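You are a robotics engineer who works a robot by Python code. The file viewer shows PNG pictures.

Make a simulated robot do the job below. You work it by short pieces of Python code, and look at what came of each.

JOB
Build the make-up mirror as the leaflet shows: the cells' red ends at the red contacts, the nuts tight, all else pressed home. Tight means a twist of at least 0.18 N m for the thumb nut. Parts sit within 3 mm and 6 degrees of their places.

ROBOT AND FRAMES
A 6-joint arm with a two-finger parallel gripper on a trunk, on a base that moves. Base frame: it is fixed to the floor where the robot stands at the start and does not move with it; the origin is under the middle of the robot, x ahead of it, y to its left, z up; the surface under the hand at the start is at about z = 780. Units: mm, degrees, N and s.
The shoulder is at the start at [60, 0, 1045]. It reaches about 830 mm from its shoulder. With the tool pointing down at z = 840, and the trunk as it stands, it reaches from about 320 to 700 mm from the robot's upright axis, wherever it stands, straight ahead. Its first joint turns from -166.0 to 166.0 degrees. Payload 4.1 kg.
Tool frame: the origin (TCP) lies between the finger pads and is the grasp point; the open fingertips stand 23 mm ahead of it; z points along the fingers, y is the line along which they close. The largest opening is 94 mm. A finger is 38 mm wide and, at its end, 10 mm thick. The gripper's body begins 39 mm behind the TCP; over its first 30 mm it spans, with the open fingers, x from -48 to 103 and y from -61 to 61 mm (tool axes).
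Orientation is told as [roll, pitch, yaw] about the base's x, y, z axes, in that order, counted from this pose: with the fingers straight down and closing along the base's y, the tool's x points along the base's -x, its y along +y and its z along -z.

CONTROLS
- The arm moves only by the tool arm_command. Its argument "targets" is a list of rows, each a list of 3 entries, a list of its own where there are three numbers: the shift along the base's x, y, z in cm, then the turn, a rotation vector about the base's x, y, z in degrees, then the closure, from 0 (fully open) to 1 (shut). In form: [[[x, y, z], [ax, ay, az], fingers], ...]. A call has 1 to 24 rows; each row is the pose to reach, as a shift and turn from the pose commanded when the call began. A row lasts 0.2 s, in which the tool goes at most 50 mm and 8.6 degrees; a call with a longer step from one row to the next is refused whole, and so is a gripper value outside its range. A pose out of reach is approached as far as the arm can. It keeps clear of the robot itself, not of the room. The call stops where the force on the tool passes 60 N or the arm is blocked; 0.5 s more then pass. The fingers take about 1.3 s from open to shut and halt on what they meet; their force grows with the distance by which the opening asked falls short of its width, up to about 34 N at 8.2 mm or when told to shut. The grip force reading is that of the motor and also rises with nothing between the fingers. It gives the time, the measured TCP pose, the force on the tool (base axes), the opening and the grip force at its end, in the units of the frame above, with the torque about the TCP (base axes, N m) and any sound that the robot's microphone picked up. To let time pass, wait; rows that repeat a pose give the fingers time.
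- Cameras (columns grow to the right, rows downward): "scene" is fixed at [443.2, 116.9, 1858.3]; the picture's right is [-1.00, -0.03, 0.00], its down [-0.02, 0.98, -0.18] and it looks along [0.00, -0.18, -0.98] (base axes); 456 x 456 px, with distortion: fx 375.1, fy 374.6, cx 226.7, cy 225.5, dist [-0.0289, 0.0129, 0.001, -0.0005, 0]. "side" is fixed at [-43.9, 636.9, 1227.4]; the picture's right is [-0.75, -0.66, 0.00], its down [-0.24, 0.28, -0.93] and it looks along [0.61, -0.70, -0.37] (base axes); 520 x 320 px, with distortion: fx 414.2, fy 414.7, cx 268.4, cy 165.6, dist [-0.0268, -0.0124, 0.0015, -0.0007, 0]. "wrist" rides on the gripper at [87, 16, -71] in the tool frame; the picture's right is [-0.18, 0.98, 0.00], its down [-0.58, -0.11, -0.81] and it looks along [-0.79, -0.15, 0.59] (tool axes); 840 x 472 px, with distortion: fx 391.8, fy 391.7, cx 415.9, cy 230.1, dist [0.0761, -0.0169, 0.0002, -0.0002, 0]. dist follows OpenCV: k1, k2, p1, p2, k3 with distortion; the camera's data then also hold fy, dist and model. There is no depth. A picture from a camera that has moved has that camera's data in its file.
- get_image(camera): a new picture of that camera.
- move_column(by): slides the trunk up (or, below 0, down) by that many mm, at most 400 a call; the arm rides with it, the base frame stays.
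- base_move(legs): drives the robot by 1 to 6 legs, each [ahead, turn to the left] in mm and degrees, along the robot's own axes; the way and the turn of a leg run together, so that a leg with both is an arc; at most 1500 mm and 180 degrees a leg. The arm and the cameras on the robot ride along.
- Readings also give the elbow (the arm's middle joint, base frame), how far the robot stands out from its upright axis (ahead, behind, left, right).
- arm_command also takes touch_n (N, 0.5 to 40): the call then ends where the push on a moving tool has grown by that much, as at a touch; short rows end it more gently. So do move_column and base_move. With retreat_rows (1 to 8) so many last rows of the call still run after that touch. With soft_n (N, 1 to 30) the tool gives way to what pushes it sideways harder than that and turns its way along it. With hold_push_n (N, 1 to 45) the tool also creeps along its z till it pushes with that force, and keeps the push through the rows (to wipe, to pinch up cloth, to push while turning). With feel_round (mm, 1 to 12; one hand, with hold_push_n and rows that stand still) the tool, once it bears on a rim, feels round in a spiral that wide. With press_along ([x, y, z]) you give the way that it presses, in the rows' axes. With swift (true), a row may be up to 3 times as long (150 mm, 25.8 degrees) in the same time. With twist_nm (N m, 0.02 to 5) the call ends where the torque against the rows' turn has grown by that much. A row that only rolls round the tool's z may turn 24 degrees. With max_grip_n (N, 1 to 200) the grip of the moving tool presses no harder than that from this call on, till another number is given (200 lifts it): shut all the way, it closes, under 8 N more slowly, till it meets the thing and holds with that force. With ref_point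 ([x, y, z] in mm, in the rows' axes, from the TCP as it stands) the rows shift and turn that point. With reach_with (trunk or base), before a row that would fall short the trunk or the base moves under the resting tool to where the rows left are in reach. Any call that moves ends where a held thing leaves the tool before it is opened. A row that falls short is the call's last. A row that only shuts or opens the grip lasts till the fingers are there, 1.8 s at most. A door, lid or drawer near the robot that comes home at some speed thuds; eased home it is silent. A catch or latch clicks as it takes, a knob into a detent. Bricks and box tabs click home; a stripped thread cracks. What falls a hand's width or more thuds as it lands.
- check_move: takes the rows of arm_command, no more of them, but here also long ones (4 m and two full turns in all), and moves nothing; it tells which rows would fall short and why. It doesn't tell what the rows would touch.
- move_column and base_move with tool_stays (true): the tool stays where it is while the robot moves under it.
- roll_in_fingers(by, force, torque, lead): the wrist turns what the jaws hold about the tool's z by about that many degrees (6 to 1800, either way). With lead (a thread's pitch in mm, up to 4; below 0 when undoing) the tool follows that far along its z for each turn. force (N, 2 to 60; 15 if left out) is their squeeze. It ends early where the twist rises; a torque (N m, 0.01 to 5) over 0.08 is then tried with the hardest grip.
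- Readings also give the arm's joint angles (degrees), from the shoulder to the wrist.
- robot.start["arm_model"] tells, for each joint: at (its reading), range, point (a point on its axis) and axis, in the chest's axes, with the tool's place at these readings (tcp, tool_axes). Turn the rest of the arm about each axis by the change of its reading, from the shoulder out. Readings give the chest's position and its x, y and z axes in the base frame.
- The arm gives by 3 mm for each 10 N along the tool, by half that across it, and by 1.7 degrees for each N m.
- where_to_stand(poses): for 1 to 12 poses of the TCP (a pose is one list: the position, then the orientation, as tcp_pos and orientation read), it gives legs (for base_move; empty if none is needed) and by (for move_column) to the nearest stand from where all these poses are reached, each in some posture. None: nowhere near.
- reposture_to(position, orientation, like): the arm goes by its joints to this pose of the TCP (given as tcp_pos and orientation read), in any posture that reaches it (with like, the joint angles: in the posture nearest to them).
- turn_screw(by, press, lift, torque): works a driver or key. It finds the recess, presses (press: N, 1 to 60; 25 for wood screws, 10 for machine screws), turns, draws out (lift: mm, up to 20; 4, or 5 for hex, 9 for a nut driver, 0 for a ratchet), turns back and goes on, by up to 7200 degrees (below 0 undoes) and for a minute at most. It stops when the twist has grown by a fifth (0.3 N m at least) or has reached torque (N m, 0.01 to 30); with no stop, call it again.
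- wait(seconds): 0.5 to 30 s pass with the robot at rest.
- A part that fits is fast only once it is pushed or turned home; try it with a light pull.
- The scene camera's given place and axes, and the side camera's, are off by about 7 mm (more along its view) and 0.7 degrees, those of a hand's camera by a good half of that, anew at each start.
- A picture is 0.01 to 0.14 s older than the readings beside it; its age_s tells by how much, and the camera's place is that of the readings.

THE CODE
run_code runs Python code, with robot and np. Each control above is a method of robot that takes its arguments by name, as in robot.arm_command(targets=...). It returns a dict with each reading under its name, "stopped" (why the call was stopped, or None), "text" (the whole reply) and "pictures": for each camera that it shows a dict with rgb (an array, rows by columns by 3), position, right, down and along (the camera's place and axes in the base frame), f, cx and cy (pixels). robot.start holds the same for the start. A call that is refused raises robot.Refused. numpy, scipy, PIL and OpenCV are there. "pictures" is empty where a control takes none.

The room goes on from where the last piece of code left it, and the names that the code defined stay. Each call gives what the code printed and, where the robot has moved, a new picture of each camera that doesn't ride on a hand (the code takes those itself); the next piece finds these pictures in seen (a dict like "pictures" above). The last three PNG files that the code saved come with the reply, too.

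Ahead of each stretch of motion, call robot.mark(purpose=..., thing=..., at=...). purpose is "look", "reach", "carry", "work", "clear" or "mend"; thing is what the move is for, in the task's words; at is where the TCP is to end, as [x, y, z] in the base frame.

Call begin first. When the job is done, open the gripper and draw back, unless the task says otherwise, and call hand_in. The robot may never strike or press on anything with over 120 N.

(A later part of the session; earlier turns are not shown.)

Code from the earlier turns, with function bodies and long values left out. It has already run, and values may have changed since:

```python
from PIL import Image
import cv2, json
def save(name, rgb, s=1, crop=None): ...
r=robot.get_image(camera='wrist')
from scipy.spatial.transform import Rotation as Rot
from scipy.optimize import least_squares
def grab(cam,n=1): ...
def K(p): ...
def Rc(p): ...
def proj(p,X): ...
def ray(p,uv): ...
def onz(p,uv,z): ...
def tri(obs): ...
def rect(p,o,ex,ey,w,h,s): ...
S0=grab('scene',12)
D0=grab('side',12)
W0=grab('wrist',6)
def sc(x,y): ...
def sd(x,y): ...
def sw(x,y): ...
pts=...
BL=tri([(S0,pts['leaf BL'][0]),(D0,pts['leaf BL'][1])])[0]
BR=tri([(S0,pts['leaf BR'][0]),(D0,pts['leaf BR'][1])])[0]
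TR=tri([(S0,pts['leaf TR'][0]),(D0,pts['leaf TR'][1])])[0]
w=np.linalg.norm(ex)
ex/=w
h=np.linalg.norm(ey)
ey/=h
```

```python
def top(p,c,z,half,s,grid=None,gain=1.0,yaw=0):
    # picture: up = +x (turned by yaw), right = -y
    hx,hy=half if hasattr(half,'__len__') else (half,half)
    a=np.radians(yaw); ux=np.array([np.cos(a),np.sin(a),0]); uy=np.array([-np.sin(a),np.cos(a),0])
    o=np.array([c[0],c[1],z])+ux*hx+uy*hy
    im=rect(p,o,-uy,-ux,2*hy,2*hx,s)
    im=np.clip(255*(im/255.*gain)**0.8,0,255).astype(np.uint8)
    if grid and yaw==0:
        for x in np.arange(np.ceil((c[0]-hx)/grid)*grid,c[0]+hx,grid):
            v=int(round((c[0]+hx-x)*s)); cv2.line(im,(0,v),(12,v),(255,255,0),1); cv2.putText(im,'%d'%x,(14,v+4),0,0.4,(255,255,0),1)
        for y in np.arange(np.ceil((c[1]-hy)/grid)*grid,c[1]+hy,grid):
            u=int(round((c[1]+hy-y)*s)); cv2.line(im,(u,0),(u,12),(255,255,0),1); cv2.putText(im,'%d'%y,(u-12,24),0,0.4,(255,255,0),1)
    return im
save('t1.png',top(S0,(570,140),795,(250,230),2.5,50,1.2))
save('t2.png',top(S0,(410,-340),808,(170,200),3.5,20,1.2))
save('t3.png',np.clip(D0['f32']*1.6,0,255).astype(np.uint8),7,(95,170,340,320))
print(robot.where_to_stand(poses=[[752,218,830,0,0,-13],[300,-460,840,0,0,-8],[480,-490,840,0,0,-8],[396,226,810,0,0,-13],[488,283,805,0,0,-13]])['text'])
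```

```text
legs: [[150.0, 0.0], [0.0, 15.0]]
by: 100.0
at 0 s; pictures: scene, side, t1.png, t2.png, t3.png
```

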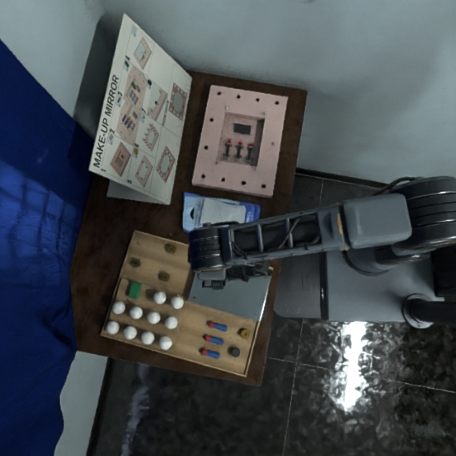

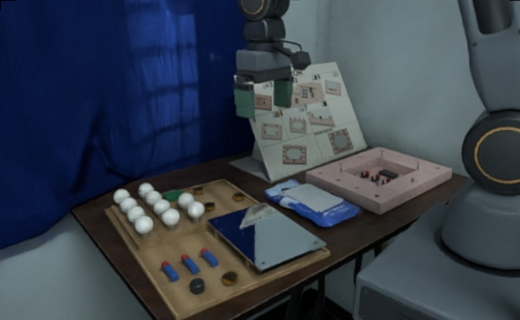

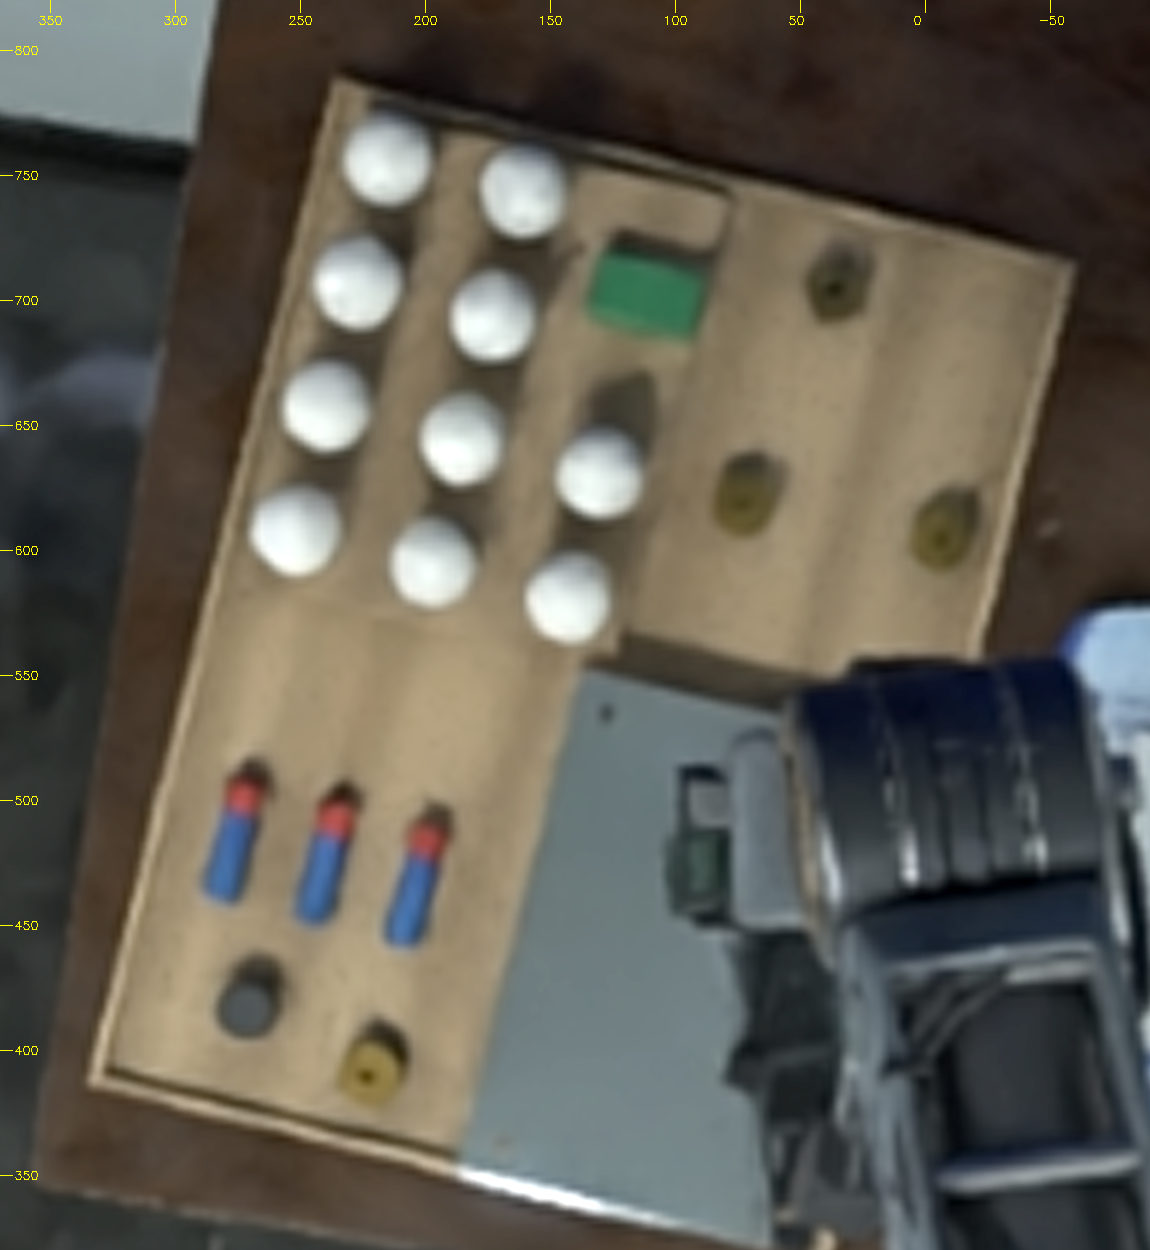

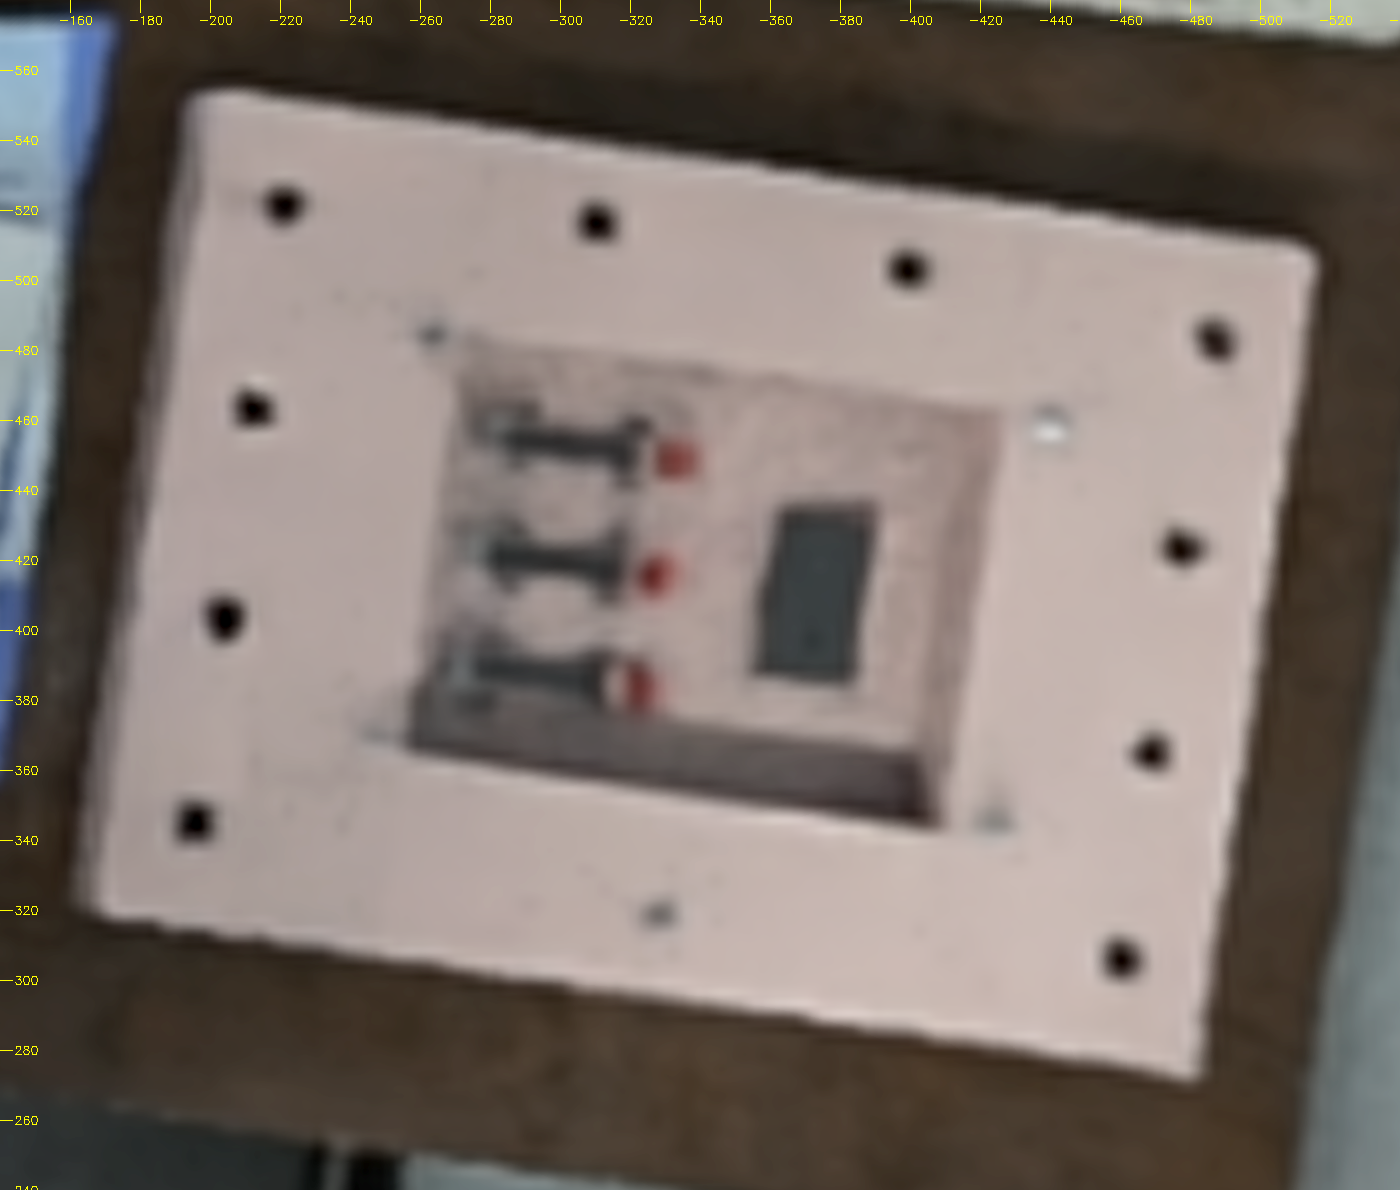

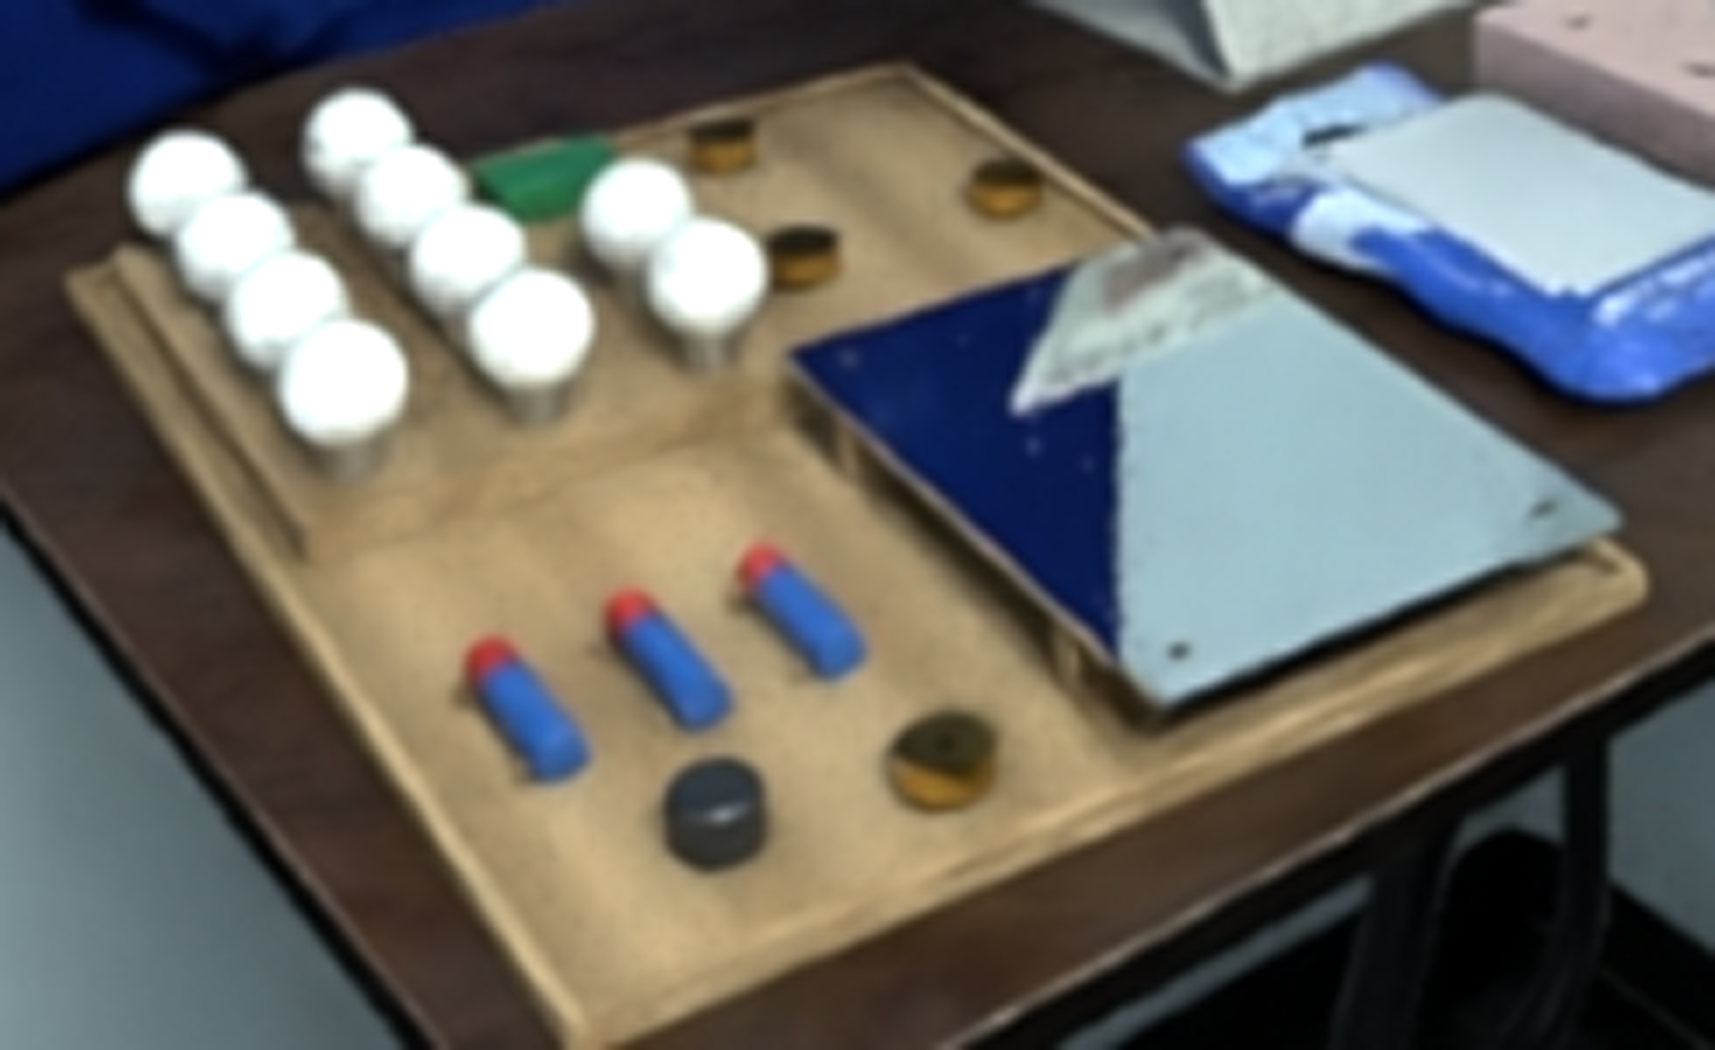

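```python
def gam(p,g=0.6,k=1.3): return np.clip(255*(p['f32']/255*k)**g,0,255).astype(np.uint8)
save('a.png',gam(D0),3)
save('b.png',gam(S0),5,(220,130,456,400))
def Rtool(o): return Rot.from_euler('xyz',o,degrees=True).as_matrix()@np.diag([-1.,1,-1])
st=robot.start
R0=Rtool(st['orientation']); T0=np.array(st['tcp_pos'])
Wt=dict(W0); Wt['position']=R0.T@(W0['position']-T0)
for k in ('right','down','along'): Wt[k]=R0.T@W0[k]
print({k:Wt[k] for k in ('position','right','down','along')})
for n,q in dict(plateL=(312,622),plateR=(1373,532),plateL2=(210,845),plateR2=(1497,788)).items(): print(n,onz(Wt,sw(*q),-39))
for n,q in dict(Ltip_near=(503,259),Ltip_near_out=(447,266),Ltip_far=(605,413),Rtip_near=(1172,152),Rtip_near_out=(1245,143),Rtip_far=(1136,340)).items(): print(n,onz(Wt,sw(*q),23))
for n,a,b in [('base corner',(275,312),(358,277)),('table NL',(261,385),None),('table NR',(307,91),None)]:
    if b: print(n,tri([(S0,a),(D0,b)]))
    else: print(n,onz(S0,a,778))
```

```text
{'position': array([ 86.12849225,  16.24970225, -71.2       ]), 'right': array([-1.81083889e-01,  9.83417549e-01, -7.00000000e-04]), 'down': array([-0.58088848, -0.10748632, -0.8068    ]), 'along': array([-0.79355553, -0.14571521,  0.5908    ])}
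plateL [ 26.7890174  -43.63312645 -39.        ]
plateR [ 26.21584461  47.45262008 -39.        ]
plateL2 [ -53.14238609 -124.76337883  -39.        ]
plateR2 [-53.77697981  88.64945881 -39.        ]
Ltip_near [ 18.42546988 -45.90639665  23.        ]
Ltip_near_out [ 18.56671701 -54.69503842  23.        ]
Ltip_far [-17.84821644 -45.96865029  23.        ]
Rtip_near [18.56625145 48.91552582 23.        ]
Rtip_near_out [17.9947751  57.75472863 23.        ]
Rtip_far [-16.13925145  48.89570536  23.        ]
base corner (array([263.94036429, 136.38471658, 801.27671593]), [array([16.3, -9.1]), array([-31.3,  -1.3])])
table NL [343.42440746 358.98428    778.        ]
table NR [ 205.73279221 -519.35475512  778.        ]
at 0 s; pictures: a.png, b.png
```

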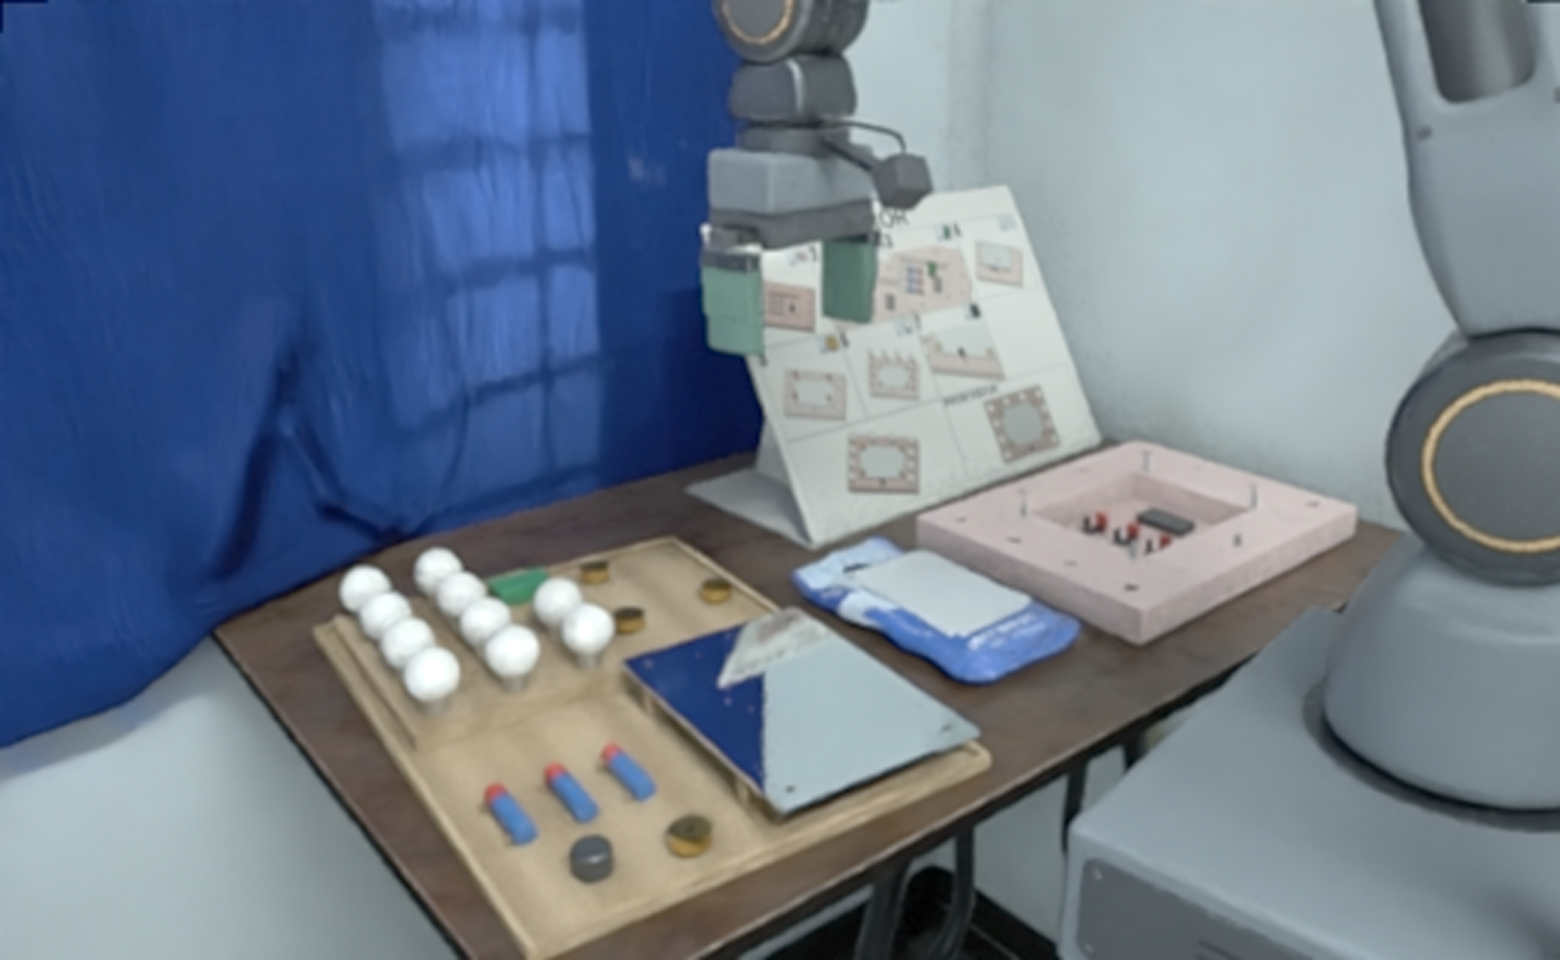

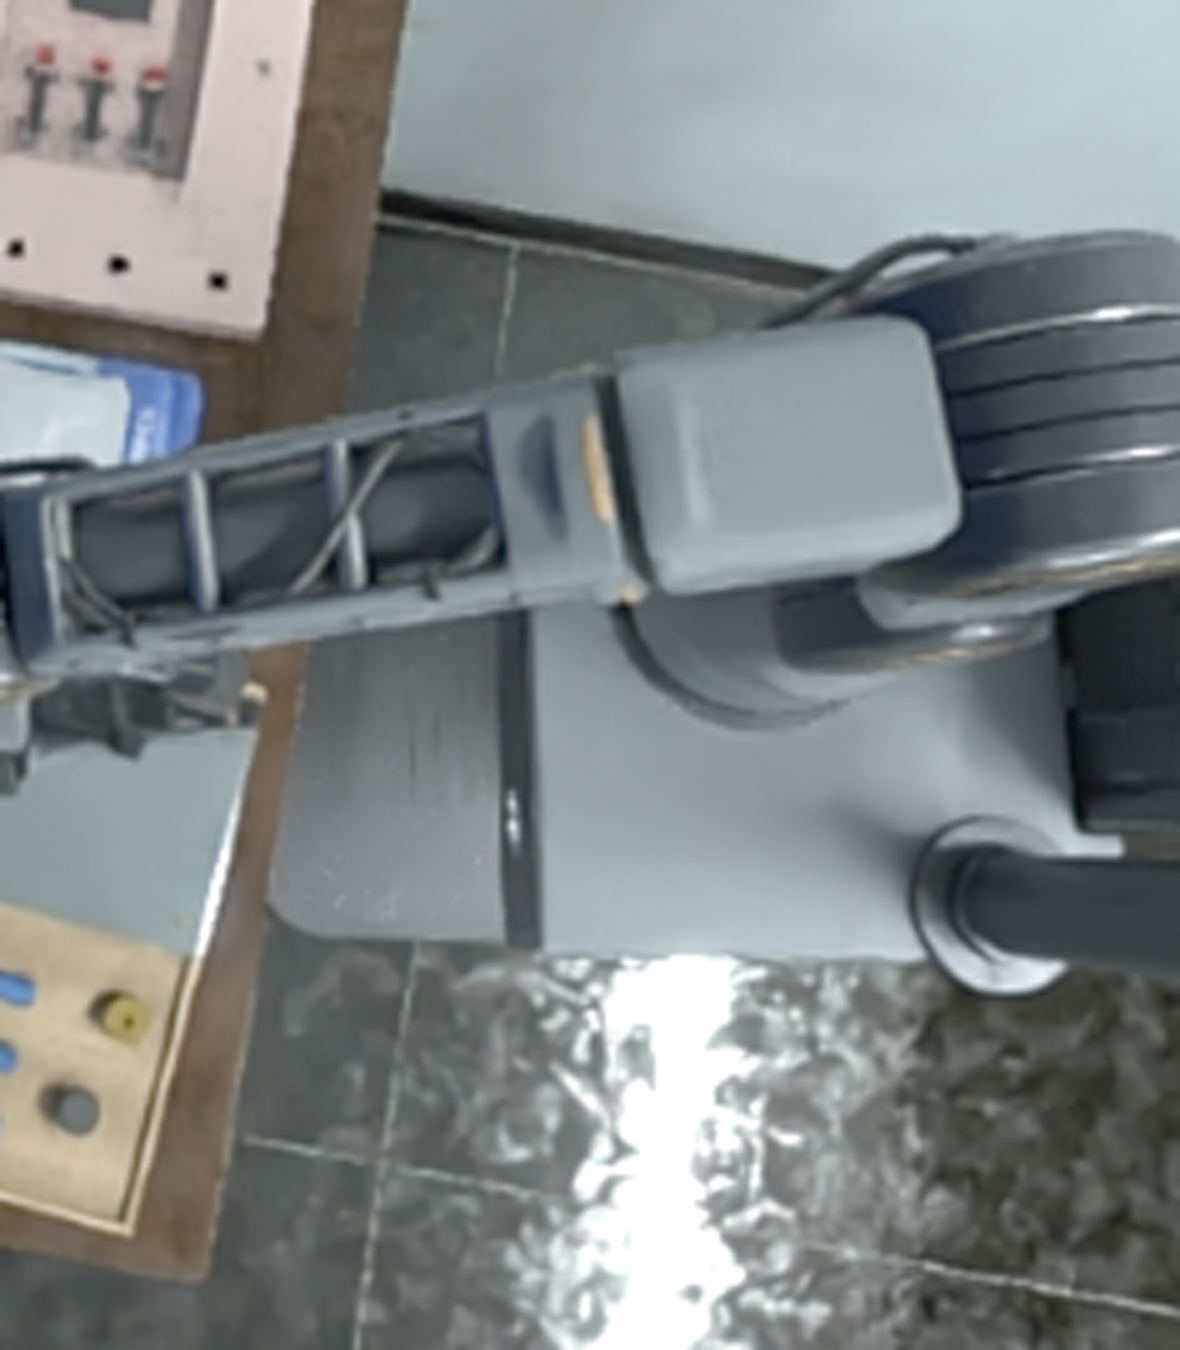

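```python
print('platform corner',tri([(S0,(220+541/5,130+950/5)),(D0,(1072/3,828/3))]))
for z in (840,820,800,780,760): print(z,onz(S0,(220+505/5,130+945/5),z).round(0), proj(D0,[200,160,z]).round(0))
AM=robot.start['arm_model']; JI=[0,1,3,4,5,6]
def fk(q,chest=(0,0,1044.5),head=0):
    R=np.eye(3); t=np.zeros(3); pts=[]
    for i in JI:
        p=np.array(AM['point'][i]); a=np.array(AM['axis'][i]); a=a/np.linalg.norm(a)
        pts.append(R@p+t)
        Ri=Rot.from_rotvec(a*np.radians(q[i]-AM['at'][i])).as_matrix()
        t=R@(p-Ri@p)+t; R=R@Ri
    H=Rot.from_euler('z',head,degrees=True).as_matrix()
    return H@(R@np.array(AM['tcp'])+t)+chest, H@R@np.array(AM['tool_axes']).T, np.array(pts)@H.T+chest
lo=np.array([AM['range'][i][0] for i in JI]); hi=np.array([AM['range'][i][1] for i in JI])
def ik(P,R,q0=None,chest=(0,0,1044.5),head=0):
    q0=np.array(AM['at'] if q0 is None else q0,float)
    def f(x):
        q=np.zeros(7); q[JI]=x; p,r,_=fk(q,chest,head)
        return np.r_[p-P,Rot.from_matrix(r@R.T).as_rotvec()*300]
    s=least_squares(f,np.clip(q0[JI],lo+.1,hi-.1),bounds=(lo,hi)); q=np.zeros(7); q[JI]=s.x
    return q,np.linalg.norm(s.fun)
def Rz(a): return Rot.from_euler('z',a,degrees=True).as_matrix()
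def Rdown(yaw,pitch=0): return Rz(yaw)@Rot.from_euler('y',pitch,degrees=True).as_matrix()@np.diag([-1.,1,-1])
def Rside(yaw,tilt,yup=1):
    a=np.radians(yaw); t=np.radians(tilt)
    z=np.array([np.cos(a)*np.cos(t),np.sin(a)*np.cos(t),-np.sin(t)]); y=yup*np.array([np.cos(a)*np.sin(t),np.sin(a)*np.sin(t),np.cos(t)])
    return np.c_[np.cross(y,z),y,z]
def ori(R): return Rot.from_matrix(R@np.diag([-1.,1,-1])).as_euler('xyz',degrees=True)
tests={'farbulb':((755,220,835),Rdown(-13)),'farbulbup':((755,220,900),Rdown(-13)),'farhole':((483,-487,850),Rdown(-8)),'farholeup':((483,-487,920),Rdown(-8)),'nearhole':((345,-196,850),Rdown(-90)),'nut4':((395,226,805),Rdown(-13)),
 'mirpick+':((455,155,800),Rside(-103,30,1)),'mirpick-':((455,155,800),Rside(-103,30,-1)),'mirlift':((455,155,900),Rside(-103,10,1)),'mirplace+':((340,-330,835),Rside(-8,8,1)),'mirplace-':((340,-330,835),Rside(-8,8,-1))}
for ch in [(100,0,1105),(115,0,1105)]:
  print(ch)
  for k,(P,R) in tests.items():
    q,e=ik(np.array(P,float),R,chest=ch); print(' ',k,q[JI].round(0),round(e,1))
print(robot.where_to_stand(poses=[list(P)+list(ori(R)) for P,R in tests.values()])['text'])
```

```text
platform corner (array([182.44457048, 178.56572184, 863.87376895]), [array([-1.2,  0.8]), array([ 2.7, -0.2])])
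840 [192. 176. 840.] [355. 279.]
820 [187. 177. 820.] [354. 289.]
800 [182. 178. 800.] [353. 300.]
780 [177. 179. 780.] [352. 310.]
760 [172. 180. 760.] [351. 320.]
(100, 0, 1105)
  farbulb [-20.  80.  35.   0.  65.  33.] 0.0
  farbulbup [-20.  72.  40.   0.  68.  33.] 0.0
  farhole [ 56.  64.  64.   0.  52. -48.] 0.0
  farholeup [ 56.  57.  66.   0.  58. -48.] 0.0
  nearhole [ 47.  30. 142.  -0.   8.  43.] 0.0
  nut4 [-44.  43. 128.  -0.   9.  57.] 0.0
  mirpick+ [ -43.   67.   93.  -30.   77. -101.] 0.0
  mirpick- [-43.  67.  93. -30.  77.  79.] 0.0
  mirlift [ -44.   62.   94.  -33.  101. -103.] 0.0
  mirplace+ [ 89.  66. 119. -80. -83.  85.] 0.0
  mirplace- [ 89.  66. 119. -80. -83. -95.] 0.0
(115, 0, 1105)
  farbulb [-21.  75.  45.   0.  60.  34.] 0.0
  farbulbup [-21.  67.  49.   0.  64.  34.] 0.0
  farhole [ 58.  63.  67.   0.  50. -50.] 0.0
  farholeup [ 58.  55.  69.   0.  56. -50.] 0.0
  nearhole [ 49.  30. 144.  -0.   6.  41.] 0.0
  nut4 [-46.  42. 130.  -0.   7.  59.] 0.0
  mirpick+ [ -44.   66.   96.  -29.   75. -100.] 0.0
  mirpick- [-44.  66.  96. -29.  75.  80.] 0.0
  mirlift [ -46.   61.   96.  -31.  100. -102.] 0.0
  mirplace+ [ 92.  66. 119. -83. -83.  85.] 0.0
  mirplace- [ 92.  66. 119. -83. -83. -95.] 0.0
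legs: [[150.0, 0.0], [0.0, 15.0]]
by: 100.0
at 0 s; pictures: scene, side
```

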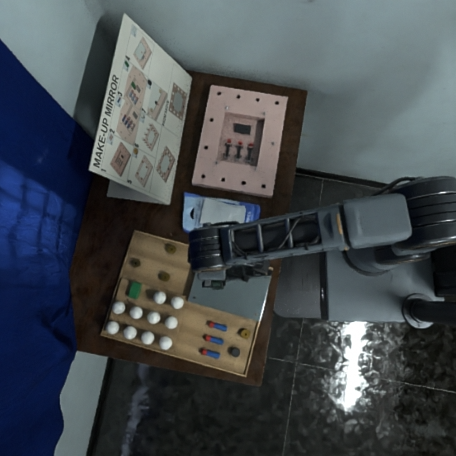

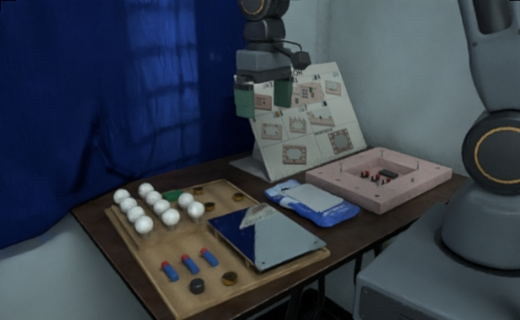

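```python
from scipy.spatial.transform import Slerp
from scipy.interpolate import CubicSpline
LOG=[]; PICS={}
class St: pass
S=St(); S.r=robot.start; S.c=0.0
def cur(): return np.array(S.r['tcp_pos'],float),Rtool(S.r['orientation'])
def brief(r):
    return 't=%.1f P=%s o=%s F=%s T=%s gap=%.1f gf=%.1f'%(r['time_s'],r['tcp_pos'],r['orientation'],r['ft_force'],r['ft_torque'],r['finger_gap'],r['grip_force'])
KNOWN=('time_s','tcp_pos','orientation','ft_force','ft_torque','finger_gap','grip_force','joint angles','elbow','trunk travel','robot x','stands out','chest')
def upd(r,show=True):
    S.r=r; LOG.append({k:v for k,v in r.items() if k!='pictures'})
    if show:
        print(brief(r))
        ex=[l for l in r['text'].split('\n') if not l.startswith(KNOWN)]
        if ex or r['stopped']: print('   >>',r['stopped'],ex)
    return r
def snap(name,n=4):
    p=grab('wrist',n); p['P'],p['R']=cur(); p['gap']=S.r['finger_gap']; p['q']=S.r['joint angles']; PICS[name]=p; return p
W0['P'],W0['R']=T0,R0; W0['gap']=93.9; PICS['w0']=W0
def clo(gap): return float(np.clip(1-gap/94.,0,1))
def plan(wps,v=42.,w=7.8,blend=25.,start=None,ease=True,minrows=2,cl=None):
    """wps: list of (P,R); returns smooth list of (P,R,fraction)"""
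    P0,Ra=cur() if start is None else start
    Ps=[P0]+[np.array(p,float) for p,_ in wps]; Rs=[Ra]+[r for _,r in wps]
    ang=[np.degrees(Rot.from_matrix(Rs[i+1]@Rs[i].T).magnitude()) for i in range(len(wps))]
    d=[max(np.linalg.norm(Ps[i+1]-Ps[i])/v,ang[i]/w,1e-3) for i in range(len(wps))]
    T=np.r_[0,np.cumsum(d)]; sl=Slerp(T,Rot.from_matrix(Rs)); Ps=np.array(Ps)
    def pos(t):
        b=min(blend/v,t,T[-1]-t)
        tt=t+np.linspace(-b,b,15)
        return np.array([np.interp(tt,T,Ps[:,k]).mean() for k in range(3)])
    L=T[-1]; n=max(minrows,int(np.ceil(L+(1.0 if ease else 0))))
    wt=np.ones(n)
    if ease and n>=3: wt[0]=.55; wt[-1]=.45
    ts=np.cumsum(wt)/wt.sum()*L; ts[-1]=L
    return [(pos(t),sl(min(t,L)).as_matrix(),t/L) for t in ts]
def torows(pl,cs,start):
    P0,Ra=start
    return [[[float(x) for x in (p-P0)/10],[float(x) for x in np.degrees(Rot.from_matrix(r@Ra.T).as_rotvec())],float(c)] for (p,r,_),c in zip(pl,cs)]
def go(wps,gap=None,gap_at=(0,0.7),v=42.,w=7.8,blend=25.,check=False,show=True,minrows=2,**kw):
    start=cur(); pl=plan(wps,v,w,blend,start,minrows=minrows)
    c1=S.c if gap is None else clo(gap)
    cs=[S.c+(c1-S.c)*np.clip((f-gap_at[0])/max(gap_at[1]-gap_at[0],1e-6),0,1) for _,_,f in pl]
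    if check:
        idx=np.unique(np.linspace(0,len(pl)-1,min(24,len(pl))).round().astype(int))
        t=robot.check_move(targets=torows([pl[i] for i in idx],[cs[i] for i in idx],start))['text']; print(len(pl),'rows:',t); return t
    nc=int(np.ceil(len(pl)/24)); per=int(np.ceil(len(pl)/nc))
    for i in range(0,len(pl),per):
        r=upd(robot.arm_command(targets=torows(pl[i:i+per],cs[i:i+per],start),**kw),show)
        S.c=cs[min(i+per,len(pl))-1]; start=pl[min(i+per,len(pl))-1][:2]
        if r['stopped']: break
    return r
robot.mark(purpose='reach',thing='first cell',at=[440,215,880])
r=upd(robot.base_move(legs=[[70,-8]])); print(r['text'])
snap('w1'); save('w1.png',PICS['w1']['rgb'],2)
```

```text
t=1.4 P=[544.3, -15.1, 1055.8] o=[0.0, 0.0, -8.0] F=[-1.4, 0.1, 0.2] T=[0.02, 0.0, 0.05] gap=93.9 gf=0.0
time_s: 1.4
tcp_pos: [544.3, -15.1, 1055.8]
orientation: [0.0, 0.0, -8.0]
ft_force: [-1.4, 0.1, 0.2]
ft_torque: [0.02, 0.0, 0.05]
finger_gap: 93.9
grip_force: 0.0
joint angles: [-7.7, 11.1, 0.0, 104.2, 0.0, 64.8, 7.7]
elbow: [224.6, -13.5, 1344.6]
trunk travel left (down, up): [-475.0, 115.0]
robot x, y, heading: [70.2, -2.8, -8.0]
stands out: [520.0, 264.0, 268.0, 268.0]
chest position: [69.4, -4.8, 1044.6]
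chest axes: [[0.9903, -0.139, 0.0003], [0.139, 0.9903, -0.0001], [-0.0003, 0.0001, 1.0]]
at 1 s; pictures: scene, side, w1.png
```

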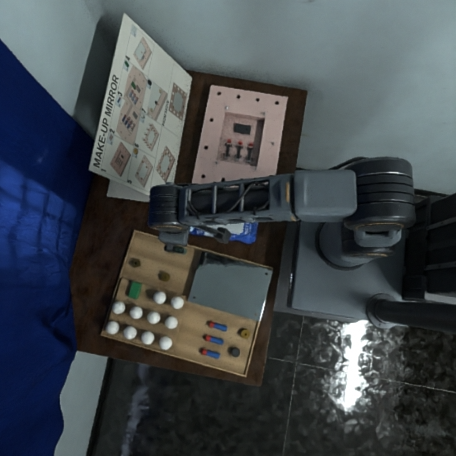

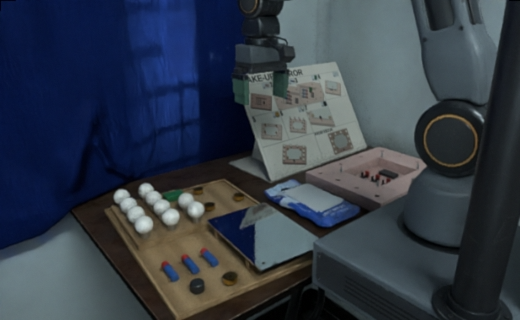

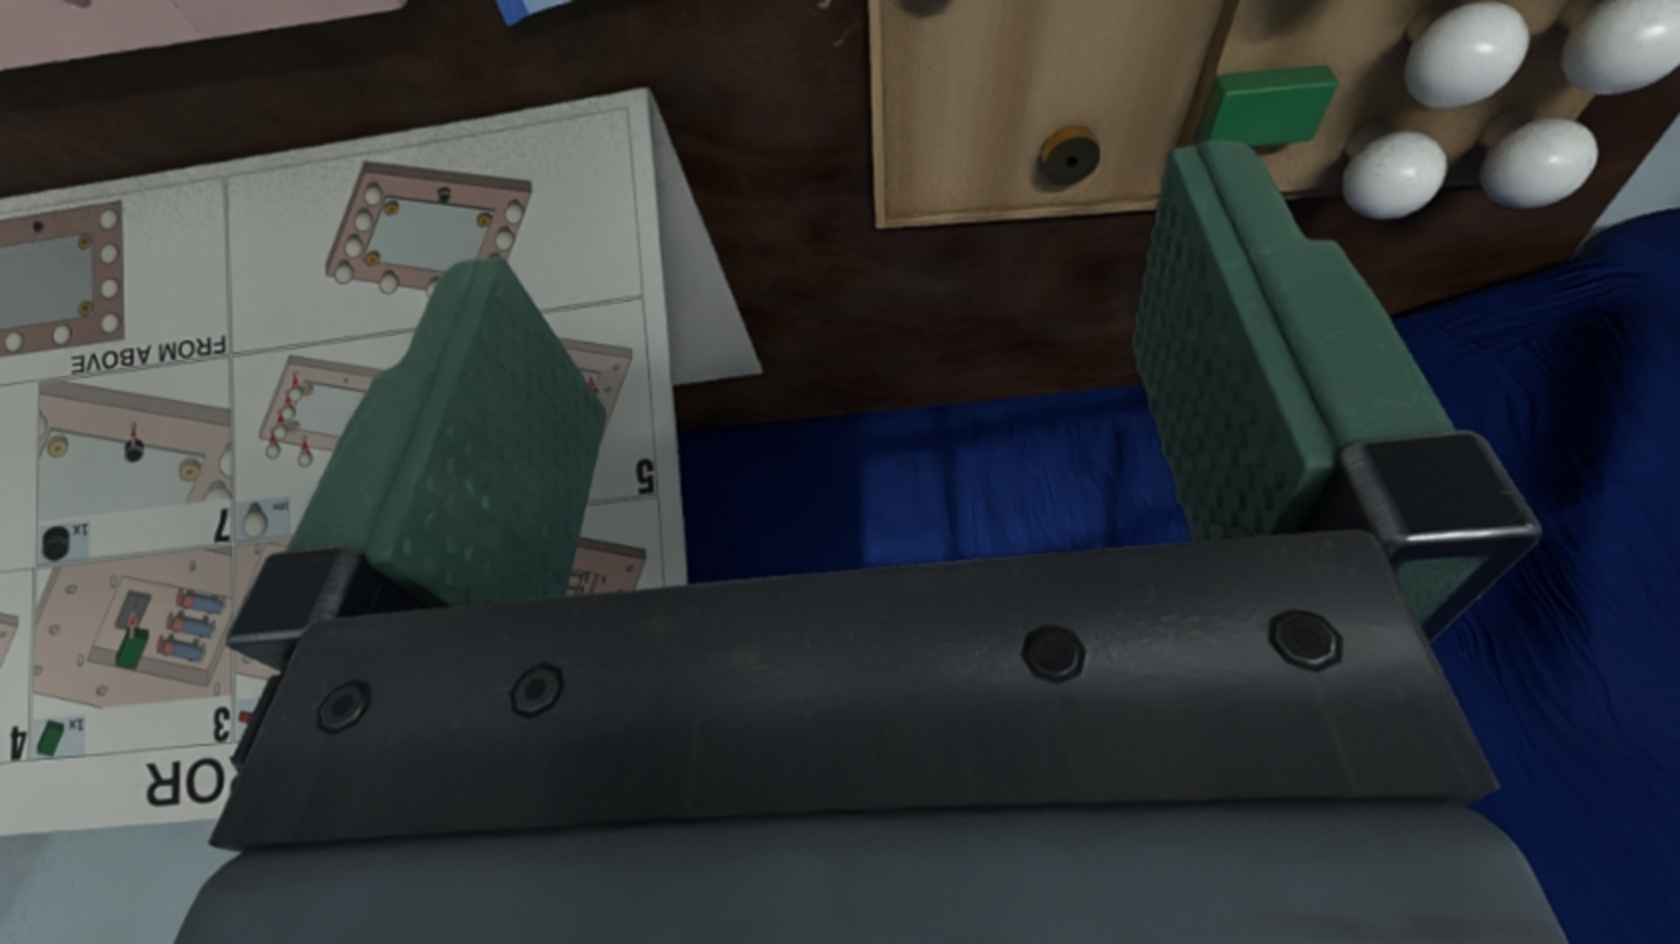

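```python
S1=grab('scene',12); D1=grab('side',12)
save('t1.png',top(S1,(450,90),800,(140,140),4,20,1.2))
go([((445,175,925),Rdown(-13))],check=True)
go([((445,175,925),Rdown(-13))],gap=28)
snap('w2'); save('w2.png',PICS['w2']['rgb'],2)
```

```text
7 rows: every row is in reach
t=3.2 P=[445.1, 172.7, 925.6] o=[-0.2, -0.1, -12.9] F=[-0.4, 0.6, 0.1] T=[0.02, -0.02, 0.02] gap=27.9 gf=0.0
   >> None ["joints allow a turn about the tool's z of: [130.0, -210.0]"]
at 3 s; pictures: scene, side, t1.png, w2.png
```

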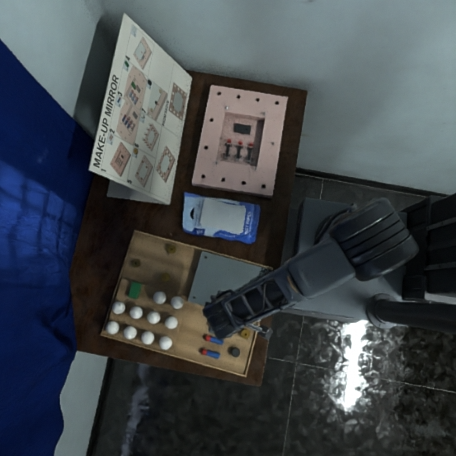

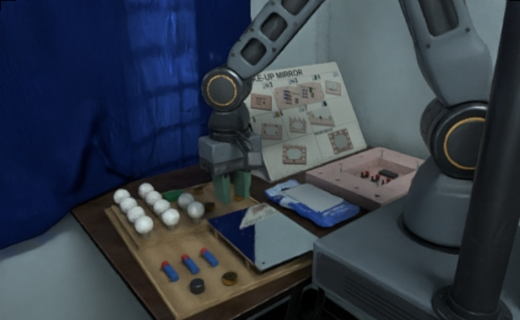

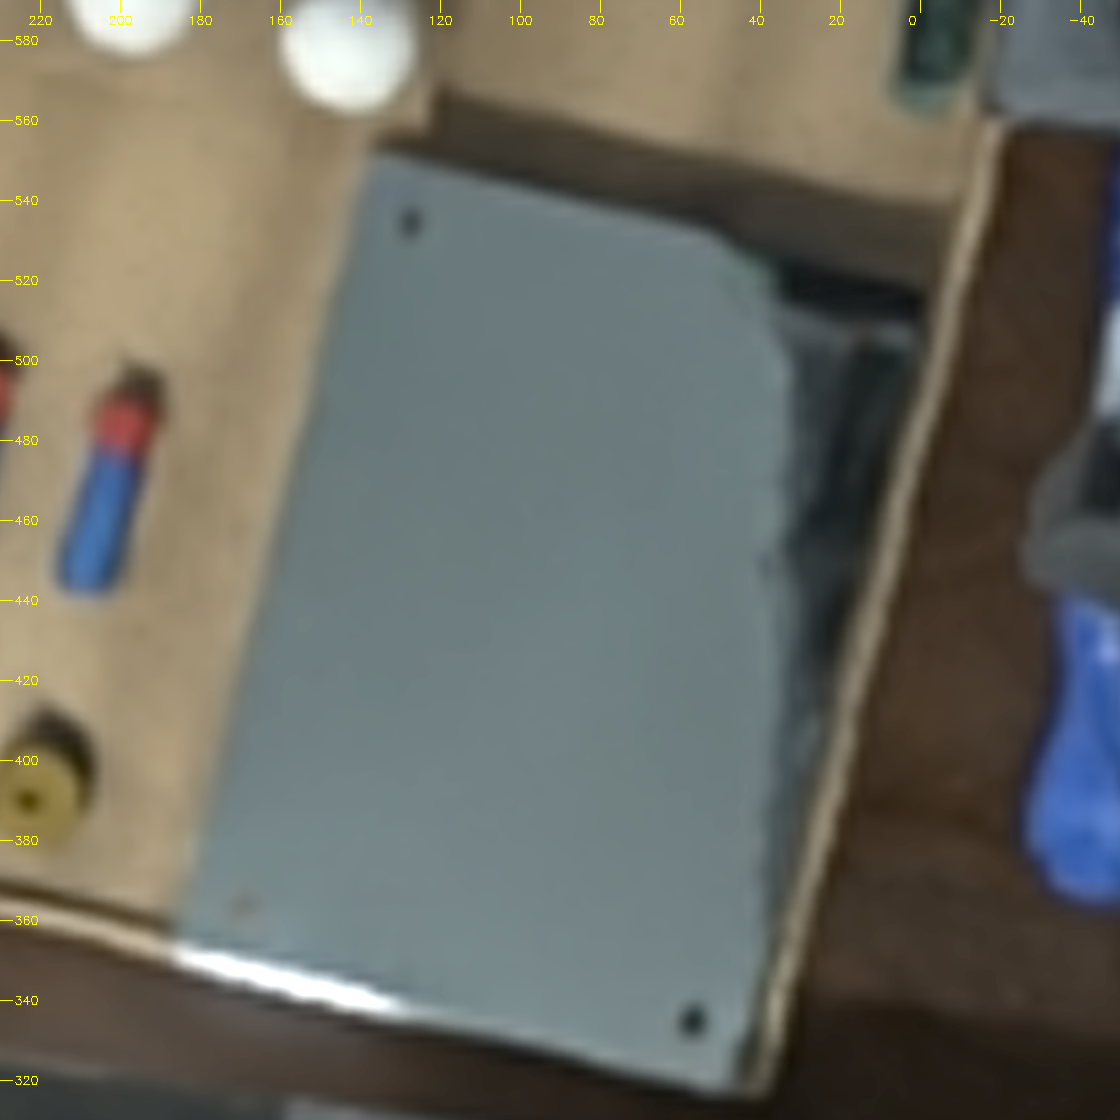

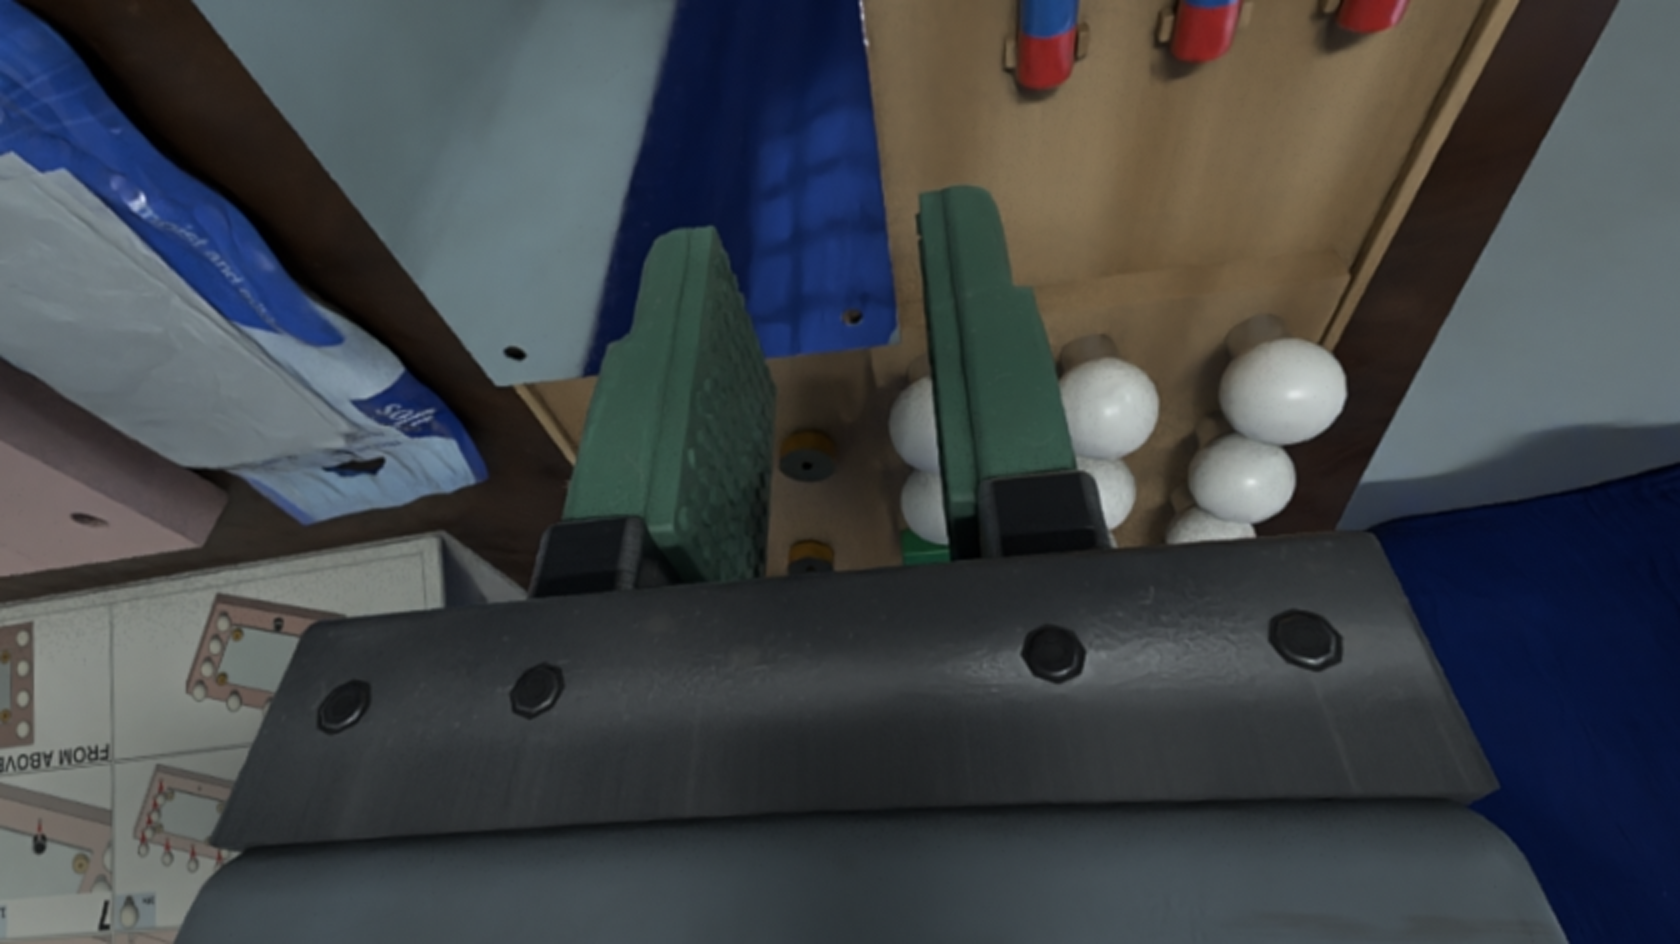

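```python
def mount(p): 
    return p['R'].T@(p['position']-p['P']), Rc(p)@p['R']
for k,p in PICS.items(): print(k,mount(p)[0].round(2),mount(p)[1].round(4).ravel())
go([((460,205,848),Rdown(-13))])
snap('w3'); save('w3.png',PICS['w3']['rgb'],2)
p=PICS['w3']; print(mount(p)[0].round(2),mount(p)[1].round(4).ravel())
```

```text
w0 [ 86.13  16.25 -71.2 ] [-1.811e-01  9.834e-01 -7.000e-04 -5.809e-01 -1.075e-01 -8.068e-01
 -7.936e-01 -1.457e-01  5.908e-01]
w1 [ 84.93  16.54 -72.1 ] [-1.835e-01  9.830e-01  5.000e-04 -5.808e-01 -1.080e-01 -8.069e-01
 -7.932e-01 -1.484e-01  5.908e-01]
w2 [ 84.11  16.37 -71.1 ] [-0.1842  0.9829 -0.0015 -0.581  -0.1101 -0.8064 -0.7927 -0.1477  0.5913]
t=4.4 P=[461.2, 209.1, 848.4] o=[0.1, 0.1, -13.4] F=[-0.1, 0.0, -0.5] T=[-0.01, -0.01, -0.04] gap=27.9 gf=0.0
   >> None ["joints allow a turn about the tool's z of: [120.0, -220.0]"]
[ 86.17  14.37 -71.32] [-1.831e-01  9.831e-01 -7.000e-04 -5.817e-01 -1.090e-01 -8.060e-01
 -7.925e-01 -1.473e-01  5.919e-01]
at 4 s; pictures: scene, side, w3.png
```

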